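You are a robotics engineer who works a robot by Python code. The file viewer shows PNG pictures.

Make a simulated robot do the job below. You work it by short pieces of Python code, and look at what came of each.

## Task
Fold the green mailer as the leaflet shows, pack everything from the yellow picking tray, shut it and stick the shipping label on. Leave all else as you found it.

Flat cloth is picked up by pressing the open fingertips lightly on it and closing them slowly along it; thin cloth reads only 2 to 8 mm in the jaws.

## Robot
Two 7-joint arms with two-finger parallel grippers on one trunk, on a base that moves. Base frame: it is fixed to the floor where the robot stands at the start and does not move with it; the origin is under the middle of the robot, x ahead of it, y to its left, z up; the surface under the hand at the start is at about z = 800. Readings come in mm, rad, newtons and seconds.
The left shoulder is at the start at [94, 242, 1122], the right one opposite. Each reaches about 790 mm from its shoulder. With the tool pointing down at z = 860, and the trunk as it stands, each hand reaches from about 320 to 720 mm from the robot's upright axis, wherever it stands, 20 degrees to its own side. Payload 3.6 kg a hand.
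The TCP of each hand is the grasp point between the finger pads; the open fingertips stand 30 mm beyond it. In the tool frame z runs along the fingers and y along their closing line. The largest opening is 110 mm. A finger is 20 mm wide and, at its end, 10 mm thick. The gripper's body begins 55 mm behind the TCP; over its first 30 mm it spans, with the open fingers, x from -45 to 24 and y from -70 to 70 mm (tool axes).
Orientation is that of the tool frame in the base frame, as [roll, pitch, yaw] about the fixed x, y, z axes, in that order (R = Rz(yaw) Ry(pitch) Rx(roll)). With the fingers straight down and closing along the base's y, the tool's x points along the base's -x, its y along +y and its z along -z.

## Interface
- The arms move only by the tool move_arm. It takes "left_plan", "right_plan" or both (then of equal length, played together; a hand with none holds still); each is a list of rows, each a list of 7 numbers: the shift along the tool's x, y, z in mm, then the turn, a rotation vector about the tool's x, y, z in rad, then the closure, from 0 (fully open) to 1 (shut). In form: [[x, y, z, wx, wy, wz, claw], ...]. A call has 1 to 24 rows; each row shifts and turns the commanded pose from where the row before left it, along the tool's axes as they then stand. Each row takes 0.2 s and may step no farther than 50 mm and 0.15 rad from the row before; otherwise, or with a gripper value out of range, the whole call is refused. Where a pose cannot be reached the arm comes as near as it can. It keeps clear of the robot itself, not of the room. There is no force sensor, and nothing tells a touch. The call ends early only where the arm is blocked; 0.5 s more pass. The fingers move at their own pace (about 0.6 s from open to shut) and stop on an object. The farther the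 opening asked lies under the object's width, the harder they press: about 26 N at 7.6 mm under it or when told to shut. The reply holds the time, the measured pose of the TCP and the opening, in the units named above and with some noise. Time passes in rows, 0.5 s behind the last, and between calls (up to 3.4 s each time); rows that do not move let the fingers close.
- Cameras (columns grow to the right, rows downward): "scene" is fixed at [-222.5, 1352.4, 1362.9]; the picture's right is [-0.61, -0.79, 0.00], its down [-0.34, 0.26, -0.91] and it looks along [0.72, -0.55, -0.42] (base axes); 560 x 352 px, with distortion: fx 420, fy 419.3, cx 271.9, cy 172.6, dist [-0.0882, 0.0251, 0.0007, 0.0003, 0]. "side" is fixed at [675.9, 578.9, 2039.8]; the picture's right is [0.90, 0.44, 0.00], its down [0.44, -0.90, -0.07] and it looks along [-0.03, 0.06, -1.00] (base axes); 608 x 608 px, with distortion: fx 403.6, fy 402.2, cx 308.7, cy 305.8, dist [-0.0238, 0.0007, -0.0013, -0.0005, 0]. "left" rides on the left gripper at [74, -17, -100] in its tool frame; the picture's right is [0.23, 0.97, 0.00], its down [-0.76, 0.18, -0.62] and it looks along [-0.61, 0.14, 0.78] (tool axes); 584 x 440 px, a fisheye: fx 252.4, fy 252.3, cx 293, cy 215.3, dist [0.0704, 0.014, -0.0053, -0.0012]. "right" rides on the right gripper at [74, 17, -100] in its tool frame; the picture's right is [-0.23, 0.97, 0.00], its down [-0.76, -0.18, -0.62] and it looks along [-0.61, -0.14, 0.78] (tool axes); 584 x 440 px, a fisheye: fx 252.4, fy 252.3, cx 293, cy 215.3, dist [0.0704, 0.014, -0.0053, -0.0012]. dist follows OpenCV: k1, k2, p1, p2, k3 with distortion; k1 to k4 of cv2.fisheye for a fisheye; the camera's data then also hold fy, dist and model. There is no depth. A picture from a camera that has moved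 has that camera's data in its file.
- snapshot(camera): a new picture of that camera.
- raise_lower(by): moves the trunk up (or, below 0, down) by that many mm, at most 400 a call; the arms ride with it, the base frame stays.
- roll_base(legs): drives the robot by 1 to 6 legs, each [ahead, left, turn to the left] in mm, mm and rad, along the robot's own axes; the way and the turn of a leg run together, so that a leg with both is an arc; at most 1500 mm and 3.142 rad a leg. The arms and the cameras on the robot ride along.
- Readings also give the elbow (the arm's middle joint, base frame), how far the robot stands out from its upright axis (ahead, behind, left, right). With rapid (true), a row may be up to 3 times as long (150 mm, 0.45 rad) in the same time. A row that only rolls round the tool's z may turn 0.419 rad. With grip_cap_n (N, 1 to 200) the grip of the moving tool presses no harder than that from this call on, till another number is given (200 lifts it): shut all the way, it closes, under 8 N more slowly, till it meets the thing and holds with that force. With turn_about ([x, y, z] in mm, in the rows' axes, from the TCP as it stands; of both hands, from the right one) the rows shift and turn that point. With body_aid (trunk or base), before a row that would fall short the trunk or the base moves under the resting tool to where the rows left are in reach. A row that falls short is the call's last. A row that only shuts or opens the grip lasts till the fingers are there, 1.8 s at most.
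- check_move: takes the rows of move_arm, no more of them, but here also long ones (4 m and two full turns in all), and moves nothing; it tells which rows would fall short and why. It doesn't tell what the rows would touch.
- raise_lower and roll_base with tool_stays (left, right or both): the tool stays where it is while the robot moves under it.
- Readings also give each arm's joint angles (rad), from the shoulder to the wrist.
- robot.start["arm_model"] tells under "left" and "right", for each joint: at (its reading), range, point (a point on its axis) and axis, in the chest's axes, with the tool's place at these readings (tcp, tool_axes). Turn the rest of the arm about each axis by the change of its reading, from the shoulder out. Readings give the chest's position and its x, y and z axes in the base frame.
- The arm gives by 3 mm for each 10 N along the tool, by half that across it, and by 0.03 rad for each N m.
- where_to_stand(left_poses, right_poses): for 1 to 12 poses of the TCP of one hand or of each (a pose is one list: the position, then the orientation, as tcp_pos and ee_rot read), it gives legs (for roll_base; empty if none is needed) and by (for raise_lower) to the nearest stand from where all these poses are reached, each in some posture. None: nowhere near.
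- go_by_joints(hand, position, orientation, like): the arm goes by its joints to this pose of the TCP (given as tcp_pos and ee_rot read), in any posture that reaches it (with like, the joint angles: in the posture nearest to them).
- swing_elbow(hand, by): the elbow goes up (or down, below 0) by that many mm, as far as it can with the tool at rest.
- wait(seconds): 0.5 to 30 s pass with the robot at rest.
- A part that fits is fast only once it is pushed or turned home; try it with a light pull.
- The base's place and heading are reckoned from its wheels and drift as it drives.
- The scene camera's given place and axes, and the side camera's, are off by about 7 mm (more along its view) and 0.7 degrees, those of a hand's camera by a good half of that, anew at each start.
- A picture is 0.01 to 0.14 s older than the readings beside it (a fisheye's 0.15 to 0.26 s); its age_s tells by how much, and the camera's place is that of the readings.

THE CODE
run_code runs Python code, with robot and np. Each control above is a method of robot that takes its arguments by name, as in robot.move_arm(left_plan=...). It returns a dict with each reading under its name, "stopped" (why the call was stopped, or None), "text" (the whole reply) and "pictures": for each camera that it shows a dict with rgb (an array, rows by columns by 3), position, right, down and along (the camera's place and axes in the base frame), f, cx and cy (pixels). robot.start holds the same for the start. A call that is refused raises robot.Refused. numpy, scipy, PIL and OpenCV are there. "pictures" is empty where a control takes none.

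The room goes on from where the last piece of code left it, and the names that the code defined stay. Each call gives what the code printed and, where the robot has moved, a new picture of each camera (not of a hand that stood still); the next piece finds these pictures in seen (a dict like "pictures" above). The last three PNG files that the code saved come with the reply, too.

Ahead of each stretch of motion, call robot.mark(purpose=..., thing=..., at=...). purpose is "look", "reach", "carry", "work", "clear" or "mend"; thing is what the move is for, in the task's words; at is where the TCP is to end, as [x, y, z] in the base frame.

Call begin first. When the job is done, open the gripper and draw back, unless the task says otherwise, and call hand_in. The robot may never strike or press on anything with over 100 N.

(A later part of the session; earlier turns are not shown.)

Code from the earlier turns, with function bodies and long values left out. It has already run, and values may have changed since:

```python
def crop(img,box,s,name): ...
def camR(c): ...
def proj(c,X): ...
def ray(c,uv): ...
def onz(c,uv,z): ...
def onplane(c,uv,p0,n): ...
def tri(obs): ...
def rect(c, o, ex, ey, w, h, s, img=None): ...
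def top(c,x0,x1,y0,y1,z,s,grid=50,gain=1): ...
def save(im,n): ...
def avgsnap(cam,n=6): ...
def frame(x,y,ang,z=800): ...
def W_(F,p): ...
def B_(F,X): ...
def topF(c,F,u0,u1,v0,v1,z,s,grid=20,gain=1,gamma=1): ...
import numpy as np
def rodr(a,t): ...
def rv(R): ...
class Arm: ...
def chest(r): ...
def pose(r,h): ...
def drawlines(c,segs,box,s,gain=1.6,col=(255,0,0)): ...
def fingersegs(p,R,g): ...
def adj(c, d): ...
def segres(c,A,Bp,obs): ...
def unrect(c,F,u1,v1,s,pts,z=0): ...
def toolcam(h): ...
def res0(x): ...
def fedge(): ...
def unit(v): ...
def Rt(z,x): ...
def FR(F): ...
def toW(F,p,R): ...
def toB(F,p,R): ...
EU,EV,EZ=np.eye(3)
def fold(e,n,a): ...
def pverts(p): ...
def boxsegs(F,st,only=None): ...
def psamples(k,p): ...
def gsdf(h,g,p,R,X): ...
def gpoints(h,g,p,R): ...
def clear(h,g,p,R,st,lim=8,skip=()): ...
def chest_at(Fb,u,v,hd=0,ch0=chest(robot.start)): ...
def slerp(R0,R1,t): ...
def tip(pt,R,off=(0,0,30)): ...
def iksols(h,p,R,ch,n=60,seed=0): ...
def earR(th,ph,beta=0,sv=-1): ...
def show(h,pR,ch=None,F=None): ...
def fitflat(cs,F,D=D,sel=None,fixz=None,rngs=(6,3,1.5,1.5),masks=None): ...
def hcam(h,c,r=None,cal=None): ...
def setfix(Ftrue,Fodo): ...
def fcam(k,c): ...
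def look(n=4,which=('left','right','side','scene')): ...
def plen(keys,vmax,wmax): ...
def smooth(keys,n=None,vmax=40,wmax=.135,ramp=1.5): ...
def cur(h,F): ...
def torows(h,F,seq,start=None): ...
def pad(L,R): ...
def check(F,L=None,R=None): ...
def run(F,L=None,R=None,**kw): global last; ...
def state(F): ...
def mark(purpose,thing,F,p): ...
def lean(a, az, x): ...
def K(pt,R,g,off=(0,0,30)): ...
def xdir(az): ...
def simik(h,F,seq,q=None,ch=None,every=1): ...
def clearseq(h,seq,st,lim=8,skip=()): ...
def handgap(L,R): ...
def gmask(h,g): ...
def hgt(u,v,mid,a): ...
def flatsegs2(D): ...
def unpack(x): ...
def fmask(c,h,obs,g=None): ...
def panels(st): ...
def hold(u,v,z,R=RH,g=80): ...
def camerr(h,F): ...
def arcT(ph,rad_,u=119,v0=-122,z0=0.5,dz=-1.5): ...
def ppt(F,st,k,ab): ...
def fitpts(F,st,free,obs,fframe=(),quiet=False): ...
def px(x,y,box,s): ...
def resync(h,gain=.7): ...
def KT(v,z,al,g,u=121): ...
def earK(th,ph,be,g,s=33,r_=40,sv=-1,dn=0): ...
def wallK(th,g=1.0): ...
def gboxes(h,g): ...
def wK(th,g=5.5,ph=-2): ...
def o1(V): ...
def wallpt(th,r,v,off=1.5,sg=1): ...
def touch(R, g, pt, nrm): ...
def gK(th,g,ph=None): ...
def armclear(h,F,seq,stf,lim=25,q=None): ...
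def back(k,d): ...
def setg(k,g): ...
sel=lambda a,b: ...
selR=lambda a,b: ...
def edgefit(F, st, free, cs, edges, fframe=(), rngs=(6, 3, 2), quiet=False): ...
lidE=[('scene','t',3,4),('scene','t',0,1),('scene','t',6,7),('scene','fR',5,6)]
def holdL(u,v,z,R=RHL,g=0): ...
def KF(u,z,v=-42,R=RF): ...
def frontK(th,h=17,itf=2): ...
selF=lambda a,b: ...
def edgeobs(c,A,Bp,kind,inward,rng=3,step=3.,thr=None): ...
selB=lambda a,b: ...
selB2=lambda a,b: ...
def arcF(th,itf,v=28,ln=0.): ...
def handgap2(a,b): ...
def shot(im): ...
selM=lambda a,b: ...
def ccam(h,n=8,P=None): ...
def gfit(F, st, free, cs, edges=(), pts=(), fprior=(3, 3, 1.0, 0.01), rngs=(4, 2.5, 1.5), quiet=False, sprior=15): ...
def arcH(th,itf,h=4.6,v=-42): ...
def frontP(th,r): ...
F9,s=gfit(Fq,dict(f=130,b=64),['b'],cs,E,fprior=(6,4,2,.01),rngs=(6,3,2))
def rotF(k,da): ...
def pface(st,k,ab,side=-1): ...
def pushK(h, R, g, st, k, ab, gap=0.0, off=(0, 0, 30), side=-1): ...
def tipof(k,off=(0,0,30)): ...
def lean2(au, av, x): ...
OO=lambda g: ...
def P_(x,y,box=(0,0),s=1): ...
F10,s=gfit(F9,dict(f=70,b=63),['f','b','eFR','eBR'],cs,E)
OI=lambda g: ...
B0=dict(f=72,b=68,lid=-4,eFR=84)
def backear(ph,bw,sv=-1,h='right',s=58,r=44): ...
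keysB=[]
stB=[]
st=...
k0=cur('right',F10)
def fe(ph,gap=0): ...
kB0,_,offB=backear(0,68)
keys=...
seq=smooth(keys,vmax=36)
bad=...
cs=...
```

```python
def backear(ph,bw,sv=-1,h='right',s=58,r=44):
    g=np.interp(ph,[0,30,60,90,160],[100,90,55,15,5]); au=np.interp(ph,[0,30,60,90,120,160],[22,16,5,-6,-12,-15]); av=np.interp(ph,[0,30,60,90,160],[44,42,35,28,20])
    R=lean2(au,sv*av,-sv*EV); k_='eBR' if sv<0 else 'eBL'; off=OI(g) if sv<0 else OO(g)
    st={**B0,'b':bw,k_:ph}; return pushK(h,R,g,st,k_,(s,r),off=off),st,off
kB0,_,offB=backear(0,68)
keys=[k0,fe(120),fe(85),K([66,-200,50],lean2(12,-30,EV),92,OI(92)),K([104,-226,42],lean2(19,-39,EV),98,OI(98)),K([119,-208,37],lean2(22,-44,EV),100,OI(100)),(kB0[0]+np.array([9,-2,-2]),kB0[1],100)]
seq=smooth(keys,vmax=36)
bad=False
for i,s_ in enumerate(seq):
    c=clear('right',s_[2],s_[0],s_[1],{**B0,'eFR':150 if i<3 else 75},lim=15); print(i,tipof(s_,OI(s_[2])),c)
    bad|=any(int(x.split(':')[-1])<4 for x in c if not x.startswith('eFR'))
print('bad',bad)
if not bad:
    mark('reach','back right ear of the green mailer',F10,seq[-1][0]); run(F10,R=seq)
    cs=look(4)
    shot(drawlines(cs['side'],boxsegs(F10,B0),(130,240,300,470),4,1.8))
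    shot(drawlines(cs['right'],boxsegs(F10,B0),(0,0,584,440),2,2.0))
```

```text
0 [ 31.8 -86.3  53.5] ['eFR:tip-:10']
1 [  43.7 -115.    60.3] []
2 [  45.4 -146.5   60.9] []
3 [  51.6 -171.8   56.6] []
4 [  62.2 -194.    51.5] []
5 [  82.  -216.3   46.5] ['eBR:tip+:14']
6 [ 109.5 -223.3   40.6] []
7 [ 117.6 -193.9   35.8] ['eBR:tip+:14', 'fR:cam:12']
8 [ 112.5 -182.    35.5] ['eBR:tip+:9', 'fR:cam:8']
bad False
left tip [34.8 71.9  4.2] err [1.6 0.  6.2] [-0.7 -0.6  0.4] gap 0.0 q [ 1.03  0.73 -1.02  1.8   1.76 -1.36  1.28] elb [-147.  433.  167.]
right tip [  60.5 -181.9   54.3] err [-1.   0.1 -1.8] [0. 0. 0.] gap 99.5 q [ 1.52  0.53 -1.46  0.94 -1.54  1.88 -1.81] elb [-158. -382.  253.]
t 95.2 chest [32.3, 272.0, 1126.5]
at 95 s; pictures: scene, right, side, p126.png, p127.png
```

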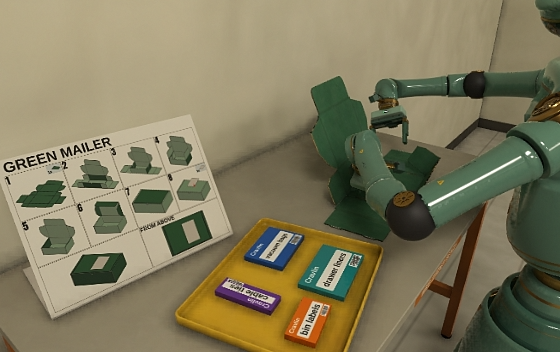

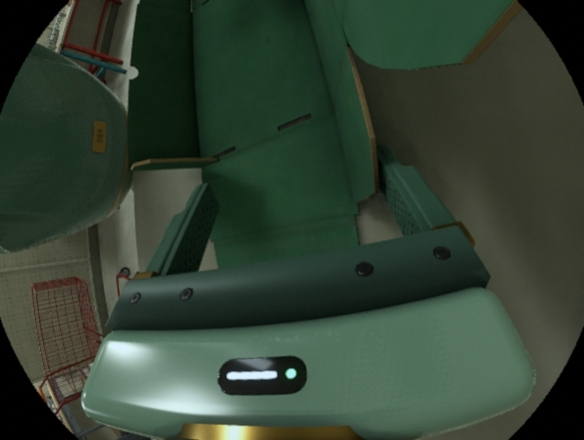

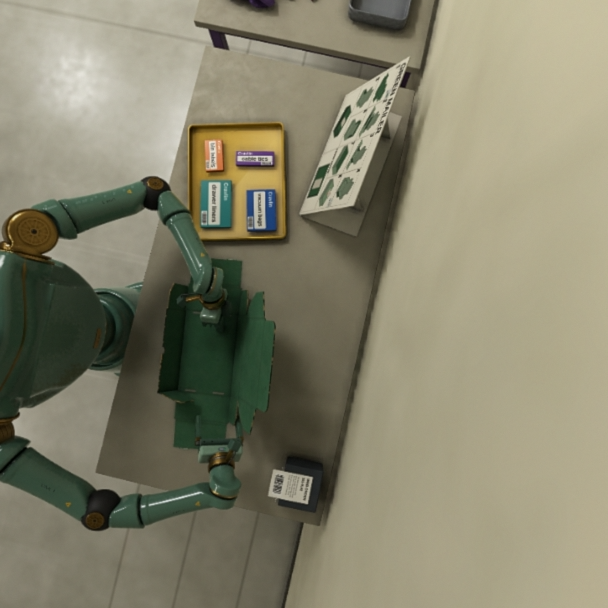

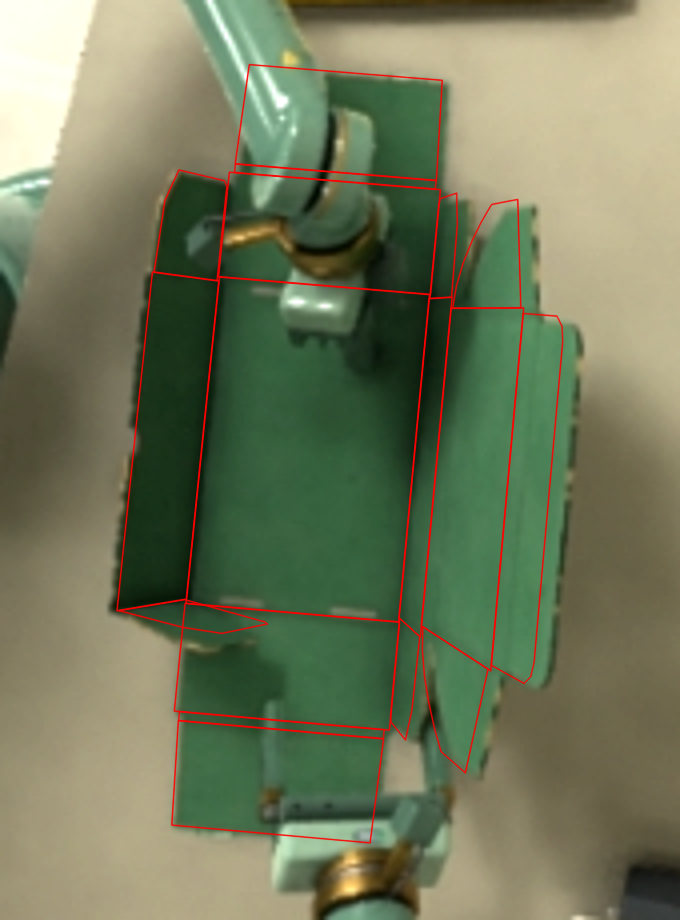

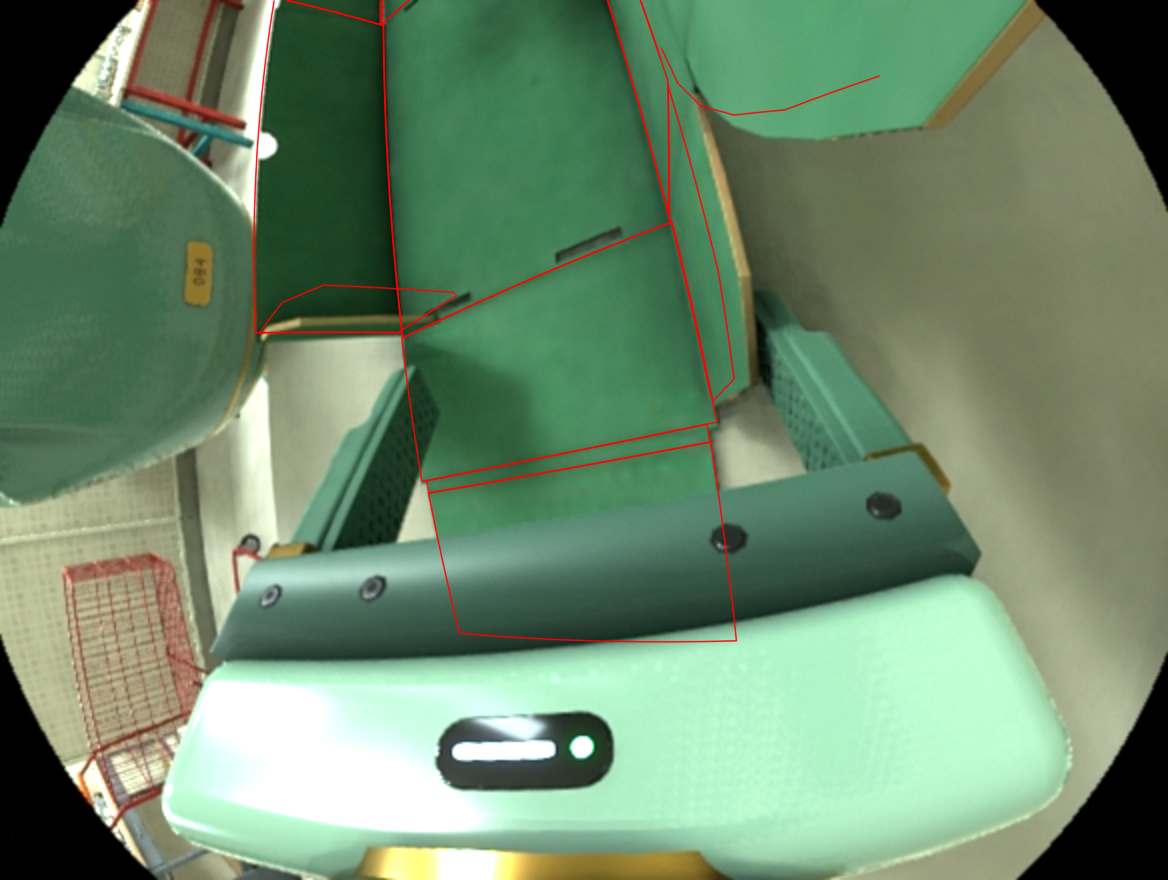

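```python
B0=dict(f=71,b=65,lid=-2,eFR=70)
keysB=[cur('right',F10)];stB=[]
for ph,bw in ((10,69),(30,71),(60,69),(90,66),(115,65),(140,65),(165,64)):
    k,st,off=backear(ph,bw); keysB.append(k); stB.append(st)
    print(ph,tipof(k,off),clear('right',k[2],k[0],k[1],st,lim=15),handgap2(cur('left',F10),k))
seq=smooth(keysB,vmax=30); check(F10,R=seq)
cl=[clear('right',s_[2],s_[0],s_[1],{**B0,'eBR':-60},lim=4,skip=('eBR',)) for s_ in seq]; print(cl)
if not any(cl):
    mark('work','back right ear of the green mailer',F10,seq[-1][0]); run(F10,R=seq)
    cs=look(4)
    shot(drawlines(cs['right'],boxsegs(F10,st),(0,0,584,440),2.5,2.0))
    shot(drawlines(cs['left'],boxsegs(F9,st),(0,0,350,260),4,2.0))
```

```text
10 [  94.2 -180.4   41.2] ['eBR:tip+:0'] {'tip-/body': 238, 'tip+/body': 245, 'fing-/body': 255}
30 [  76.  -177.    47.3] ['eBR:tip+:0'] {'tip-/body': 235, 'tip+/body': 238, 'fing-/body': 252}
60 [  55.  -160.    56.2] ['eFR:tip-:13', 'eBR:tip+:0'] {'tip+/body': 219, 'tip-/body': 219, 'fing+/body': 231}
90 [  46.2 -131.7   62.8] ['eBR:tip-:0'] {'tip+/body': 189, 'tip-/body': 190, 'cam/body': 192}
115 [  48.4 -106.6   62.9] ['eBR:tip+:0'] {'cam/body': 163, 'tip+/body': 164, 'tip-/body': 166}
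140 [ 62.1 -81.3  56.5] ['eBR:tip+:0'] {'cam/body': 129, 'tip+/body': 143, 'tip-/body': 143}
165 [ 82.9 -67.2  47.2] ['b:tip+:13', 'eBR:tip+:0'] {'cam/body': 104, 'tip-/tip-': 130, 'fing-/body': 133}
right 9 rows, max step 28.8 0.13
every row is in reach
[[], [], [], [], [], [], [], [], []]
left tip [33.8 72.8  5.2] err [0.6 0.9 7.3] [-0.6 -0.5  0.4] gap 0.0 q [ 1.03  0.73 -1.02  1.8   1.76 -1.36  1.28] elb [-147.  433.  167.]
right tip [ 75.6 -67.4  45.3] err [-0.2 -0.2  0.1] [-0.  -0.3  0.2] gap 4.9 q [ 1.55  0.5  -1.5   1.65 -2.19  1.32 -0.94] elb [-153. -374.  259.]
t 97.6 chest [32.0, 272.0, 1126.6]
at 98 s; pictures: scene, right, side, p128.png, p129.png
```

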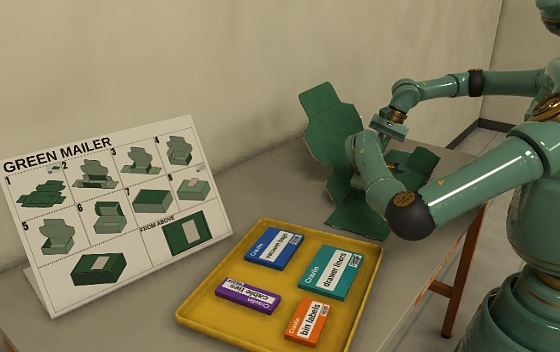

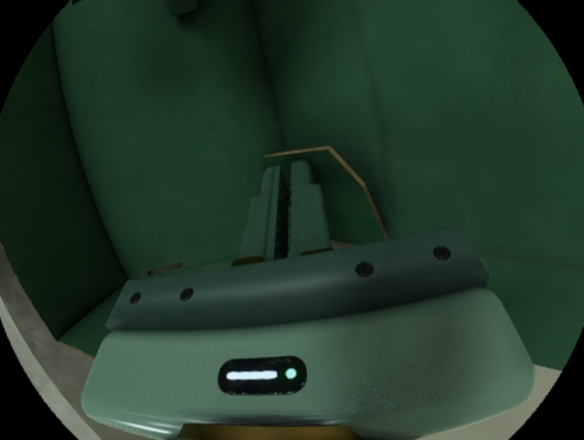

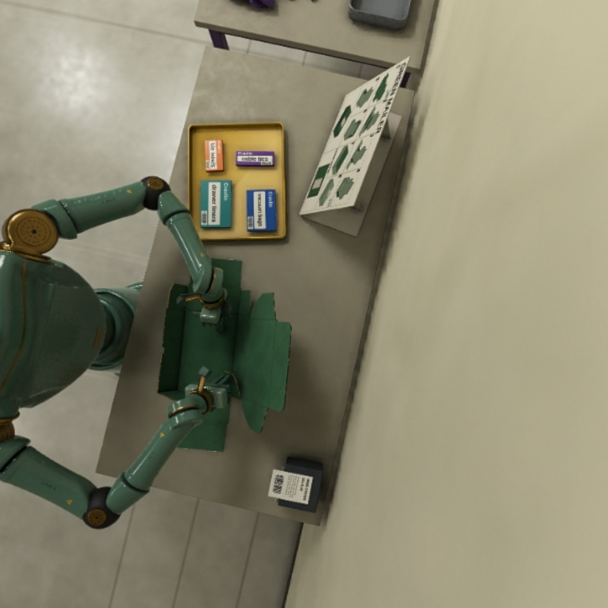

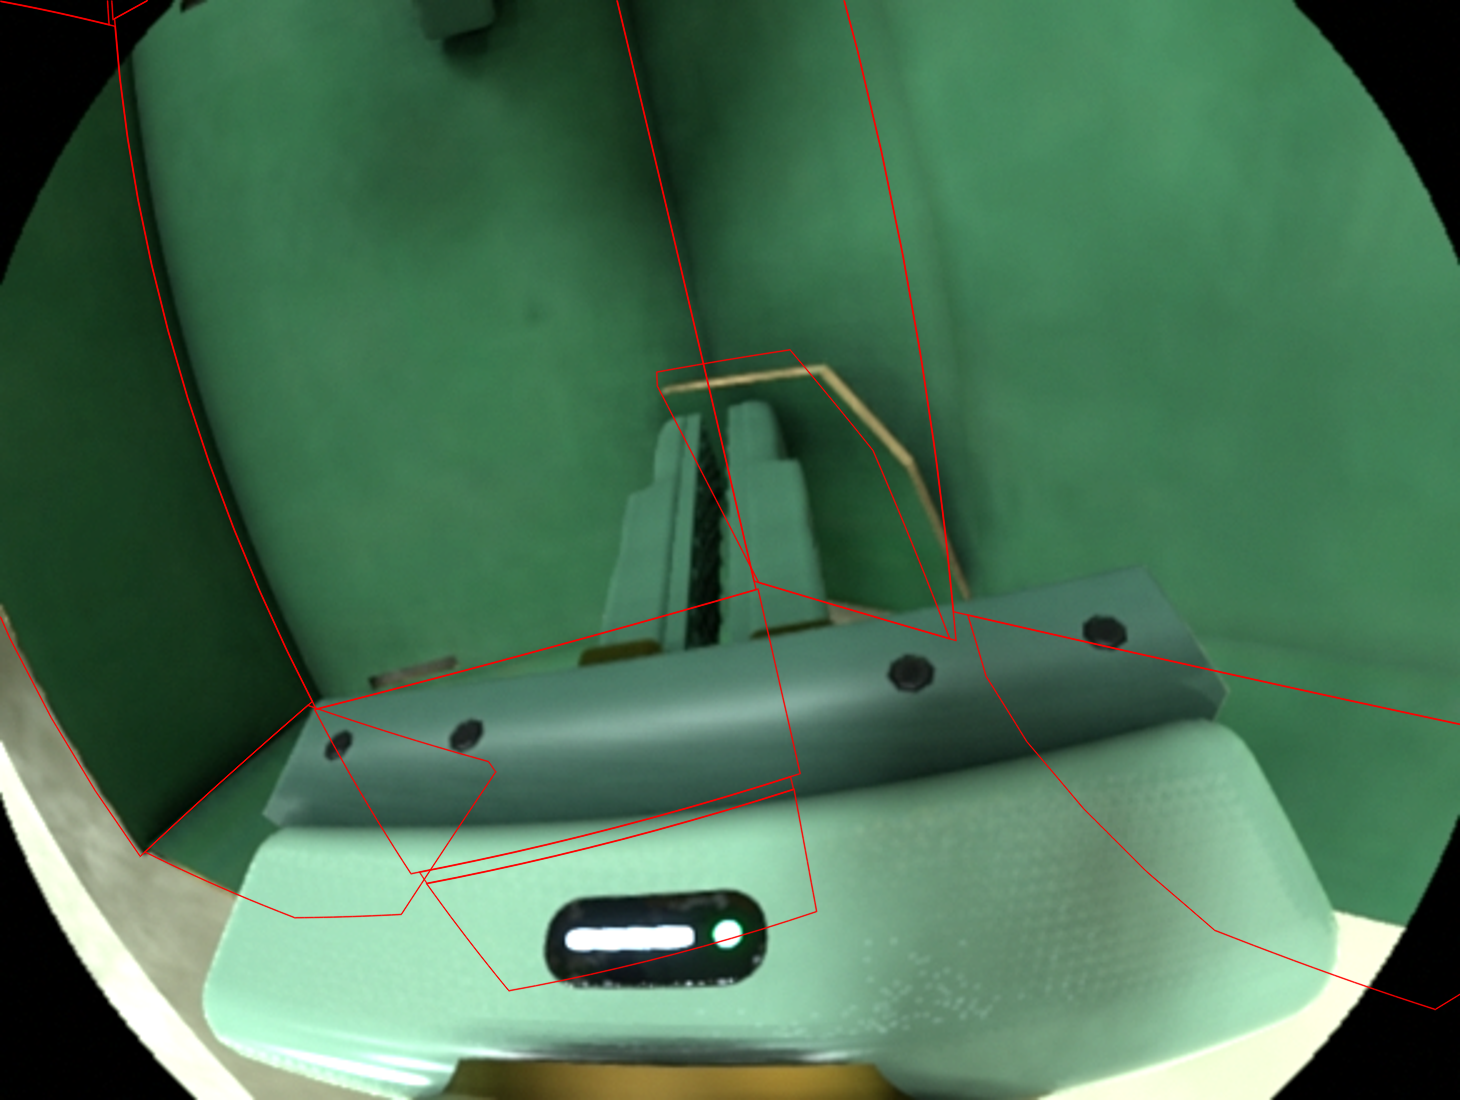

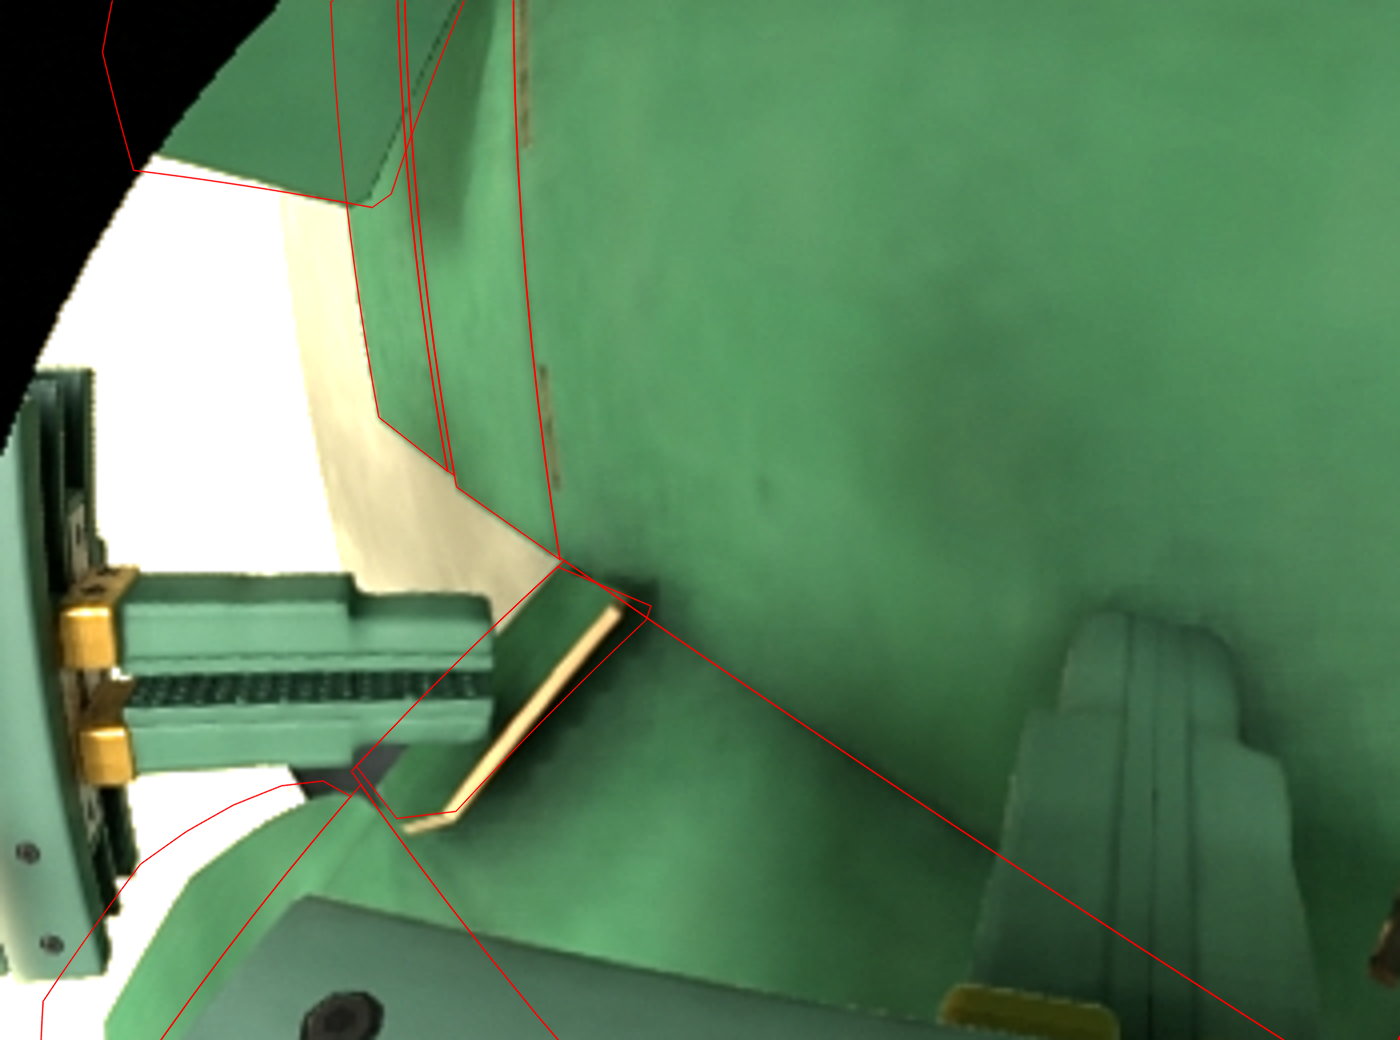

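```python
pts=[('right','eBR',3,P_(824,369,s=2.5)),('right','eBR',4,P_(909,462,s=2.5)),('right','eBR',2,P_(663,389,s=2.5)),('left','eBR',3,P_(452,818,s=4)),('left','eBR',2,P_(617,608,s=4)),('left','eBR',4,P_(405,828,s=4))]
Fq,s=gfit(F9,dict(f=71,b=57,eBR=160),['b','eBR'],cs,pts=pts,fprior=(1,1,.3,.01))
Fq,s=gfit(F9,dict(f=71,b=57,eBR=160),['b','eBR'],cs,pts=pts[3:],fprior=(.1,.1,.03,.01))
Fq,s=gfit(F10,dict(f=71,b=57,eBR=160),['b','eBR'],cs,pts=pts[:3],fprior=(.1,.1,.03,.01))
_,s2=edgefit(F9,dict(s,b=54,lid=0),['b'],cs,lidE)
Fq,s=gfit(F9,dict(f=71,eFR=68),['f','eFR'],cs,pts=[('left','eFR',2,P_(350,206,s=4)),('left','eFR',1,P_(371,196,s=4))],fprior=(.1,.1,.03,.01),sprior=5)
print(camerr('right',F10))
```

```text
{'b': 56.7, 'eBR': 161.2} dF [-0.98 -0.66 -0.09 -0.  ] n [] med 0.33 ptres [ 0.  -0.2 -0.1  0.3 -0.4  0.4 -0.4  0.3  0.8  0.2  0.1  0.4]
{'b': 57.2, 'eBR': 160.1} dF [-0.09 -0.03 -0.01 -0.  ] n [] med 0.33 ptres [-1.3  0.2  0.3  0.2 -0.6  0.7]
{'b': 55.6, 'eBR': 162.6} dF [ 0.12 -4.14 -0.03  0.  ] n [] med 0.51 ptres [ 0.2 -1.1 -0.5 -0.6 -0.9  0.4]
{'b': 55.5} [0. 0. 0.] 20.96 n 47 med 1.07
{'f': 65.8, 'eFR': 74.3} dF [ 0.01 -0.    0.    0.  ] n [] med 0.15 ptres [ 0.1  0.3 -0.1 -0.4]
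[-0.97  1.08  1.42]
at 98 s; pictures: none, as the robot has not moved
```

```python
k,st,off=backear(168,56.5); print(tipof(k,off),tipof(cur('right',F10),off))
k0=cur('right',F10); e,n=fold(EU,EZ,56.5); k=(k0[0]-n*7+EV*1.0,k0[1],k0[2])
print(clear('right',5,k[0],k[1],{**B0,'b':57,'eBR':168},lim=10))
run(F10,R=[k])
cs=look(4,['left','right'])
shot(drawlines(cs['left'],boxsegs(F9,{**B0,'b':56.5,'eBR':168}),(0,100,250,260),6,2.0))
```

```text
[ 92.  -66.2  44.7] [ 82.9 -67.2  47.2]
['eBR:tip+:1']
left tip [33.8 72.8  5.2] err [0.6 0.9 7.3] [-0.7 -0.5  0.4] gap 0.0 q [ 1.03  0.73 -1.02  1.8   1.76 -1.36  1.28] elb [-147.  433.  167.]
right tip [ 81.1 -66.5  40.8] err [-0.4 -0.3 -0.6] [ 0.1 -0.   0.1] gap 5.1 q [ 1.54  0.48 -1.5   1.62 -2.18  1.31 -0.96] elb [-147. -372.  255.]
t 98.2 chest [32.1, 272.1, 1126.5]
at 98 s; pictures: scene, right, side, p130.png
```

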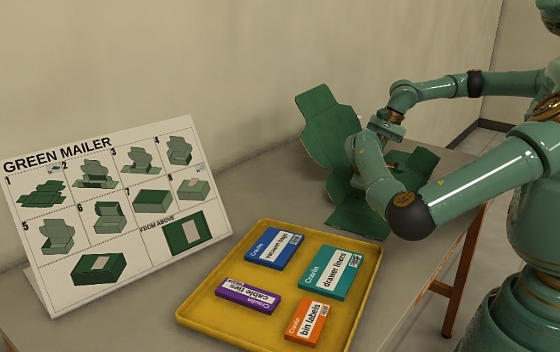

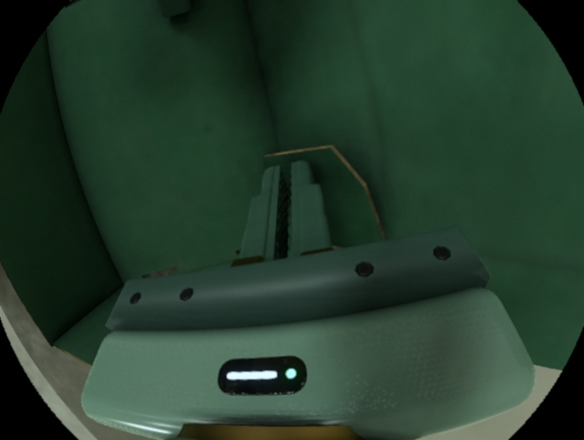

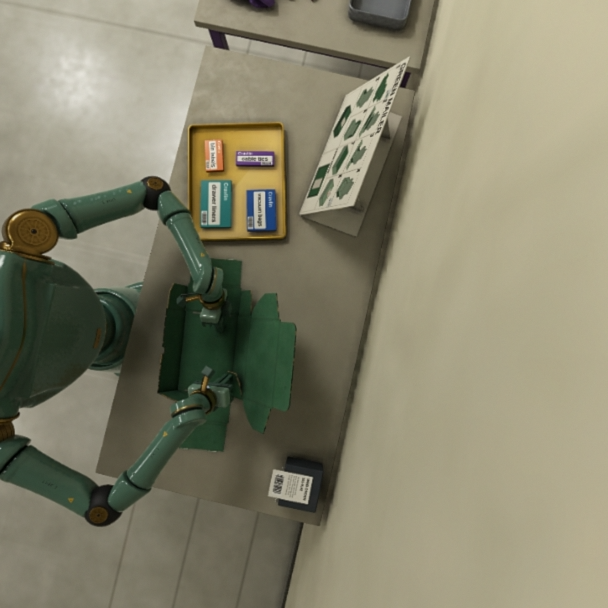

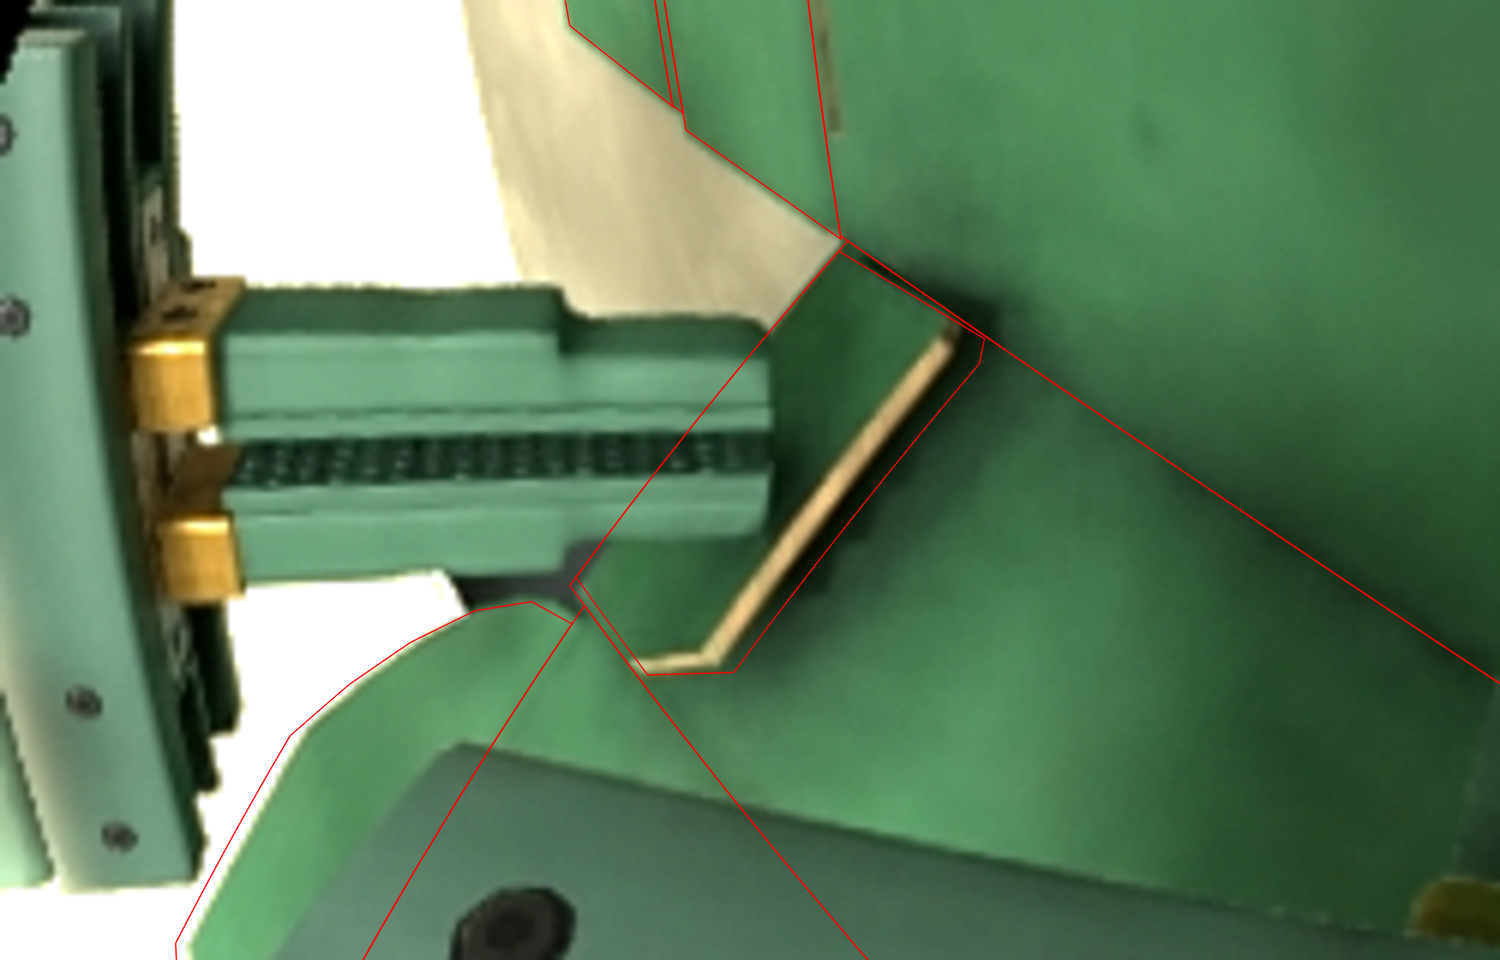

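```python
pts=[('left','eBR',3,P_(712,658,(0,100),6)),('left','eBR',2,P_(945,343,(0,100),6)),('left','eBR',4,P_(638,666,(0,100),6))]
Fq,s=gfit(F9,dict(f=71,b=55,eBR=166),['b','eBR'],cs,pts=pts,fprior=(.1,.1,.03,.01))
k0=cur('right',F10); e,n=fold(EU,EZ,53); k=(k0[0]-n*13+EV*1.0,k0[1],k0[2])
run(F10,R=[((k0[0]+k[0])/2,k[1],k[2]),k])
cs=look(4,['left','right'])
shot(drawlines(cs['left'],boxsegs(F9,{**B0,'b':52,'eBR':176}),(0,100,250,260),6,2.0))
```

```text
{'b': 54.4, 'eBR': 163.6} dF [-0.05 -0.04 -0.01 -0.  ] n [] med 0.24 ptres [-0.6  0.5  0.5 -0.2 -0.2  0.7]
left tip [33.8 72.8  5.2] err [0.6 0.9 7.3] [-0.7 -0.5  0.4] gap 0.0 q [ 1.03  0.73 -1.02  1.8   1.76 -1.36  1.28] elb [-147.  433.  167.]
right tip [ 91.6 -65.7  33.3] err [-0.3 -0.5 -0.3] [-0.1 -0.1  0.1] gap 5.1 q [ 1.53  0.46 -1.51  1.56 -2.17  1.3  -0.99] elb [-146. -363.  250.]
t 99.1 chest [32.0, 271.9, 1126.6]
at 99 s; pictures: scene, right, side, p131.png
```

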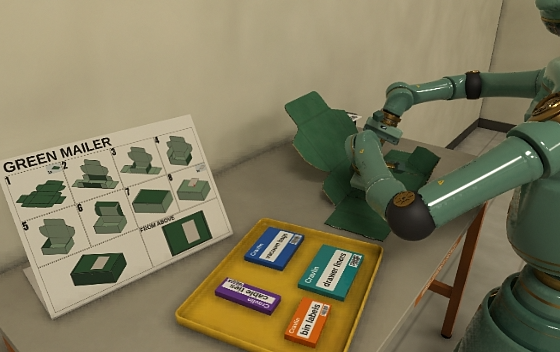

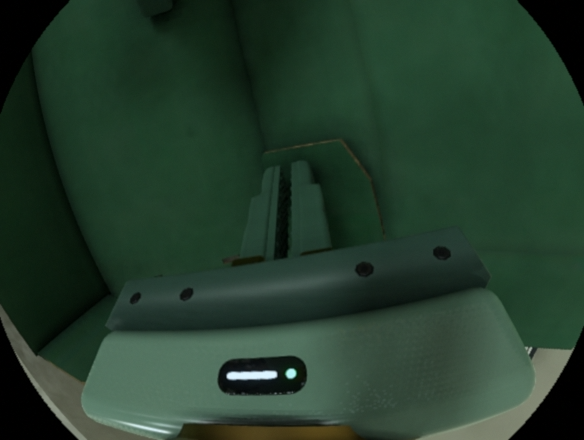

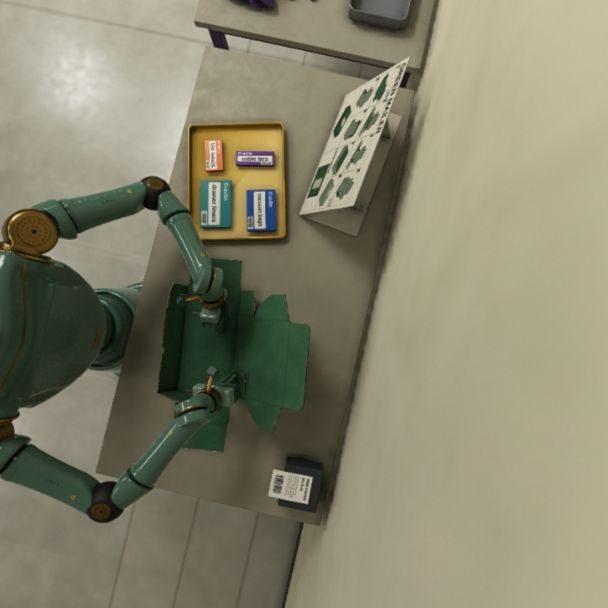

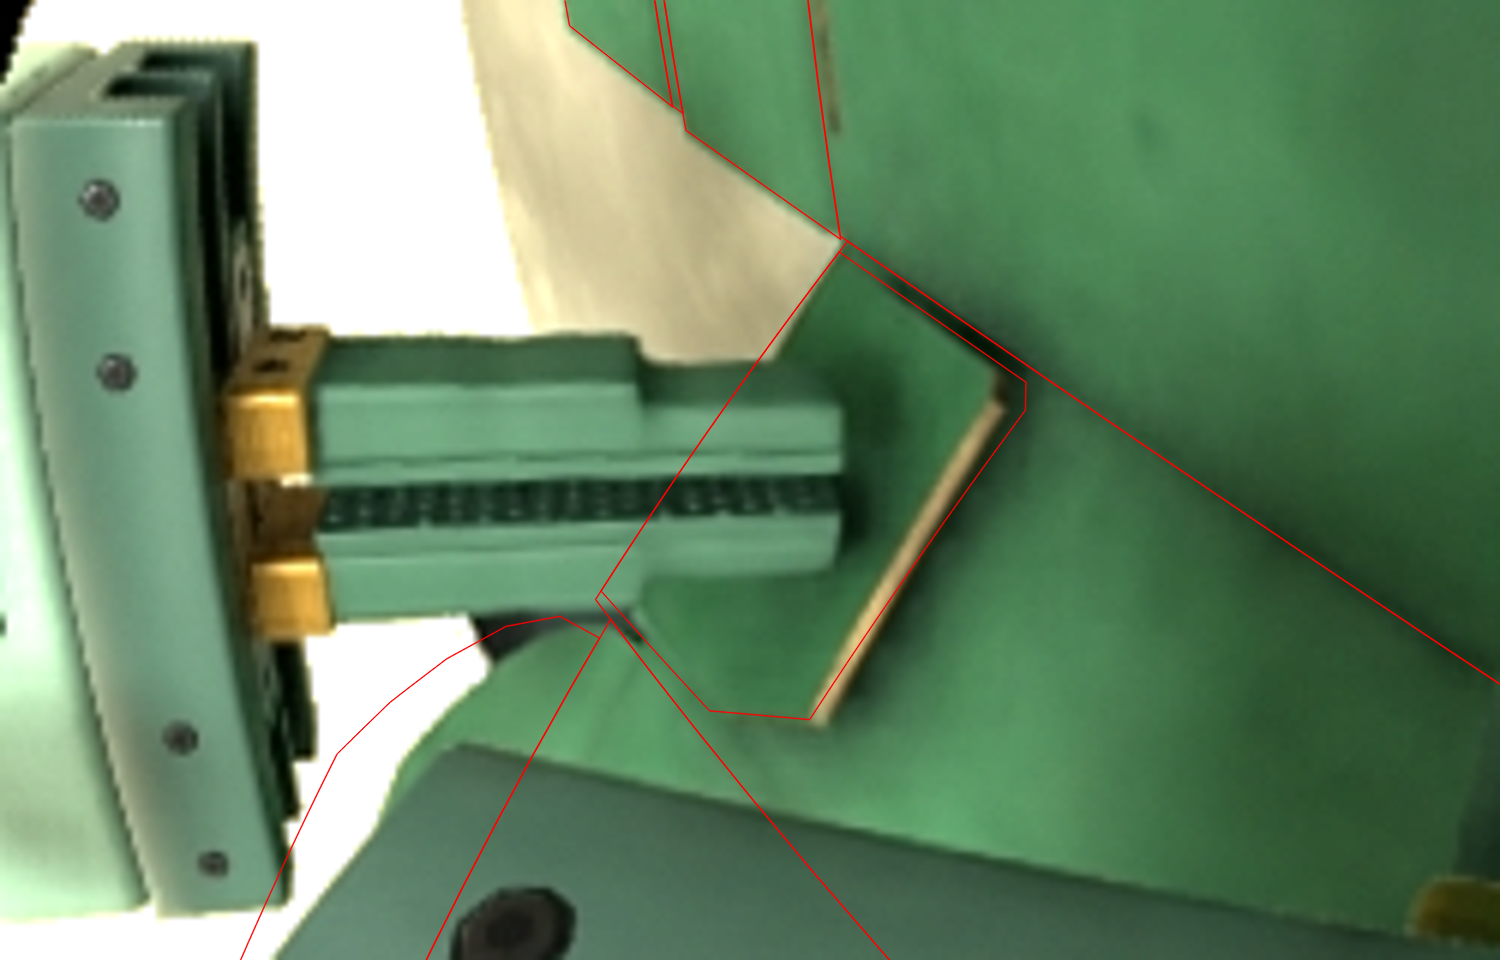

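```python
def backear2(ph,bw):
    au=np.interp(ph,[60,90,120,160],[-4,-6,-12,-15]); av=np.interp(ph,[60,160],[14,20]); R=lean2(au,-av,EV); st={**B0,'b':bw,'eBR':ph}
    return pushK('right',R,5,st,'eBR',(56,42),off=OI(5))
keys=[cur('right',F10),backear2(160,57),backear2(130,63),backear2(100,64),backear2(75,64),K([28,-178,56],lean2(-2,-10,EV),16)]
seq=smooth(keys,vmax=32)
for s_ in seq: print(tipof(s_),clear('right',s_[2],s_[0],s_[1],{**B0,'b':55},lim=10,skip=('eBR',)))
mark('clear','back right ear of the green mailer',F10,seq[-1][0]); run(F10,R=seq)
cs=look(4)
st={**B0,'b':62,'eBR':82}
shot(drawlines(cs['right'],boxsegs(F10,st),(0,0,584,440),2.5,2.0))
shot(drawlines(cs['left'],boxsegs(F9,st),(0,0,300,260),5,2.0))
```

```text
[ 85.5 -67.3  39.1] ['b:tip+:8']
[ 64.6 -78.2  50.7] []
[ 48.5 -96.1  57.4] []
[  41.2 -122.    60.7] []
[  46.9 -147.3   58.4] []
[  36.1 -170.8   56.5] []
[  28. -178.   56.] []
left tip [33.7 72.8  5.2] err [0.6 0.9 7.3] [-0.6 -0.4  0.3] gap 0.0 q [ 1.03  0.73 -1.02  1.8   1.76 -1.36  1.28] elb [-147.  433.  167.]
right tip [  27.1 -178.1   56.5] err [-0.9 -0.2  0.5] [ 0.3 -0.   0.1] gap 15.9 q [ 1.68  0.7  -1.6   1.71 -2.04  1.59 -1.16] elb [-179. -422.  297.]
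t 101.0 chest [32.1, 272.1, 1126.5]
at 101 s; pictures: scene, right, side, p132.png, p133.png
```

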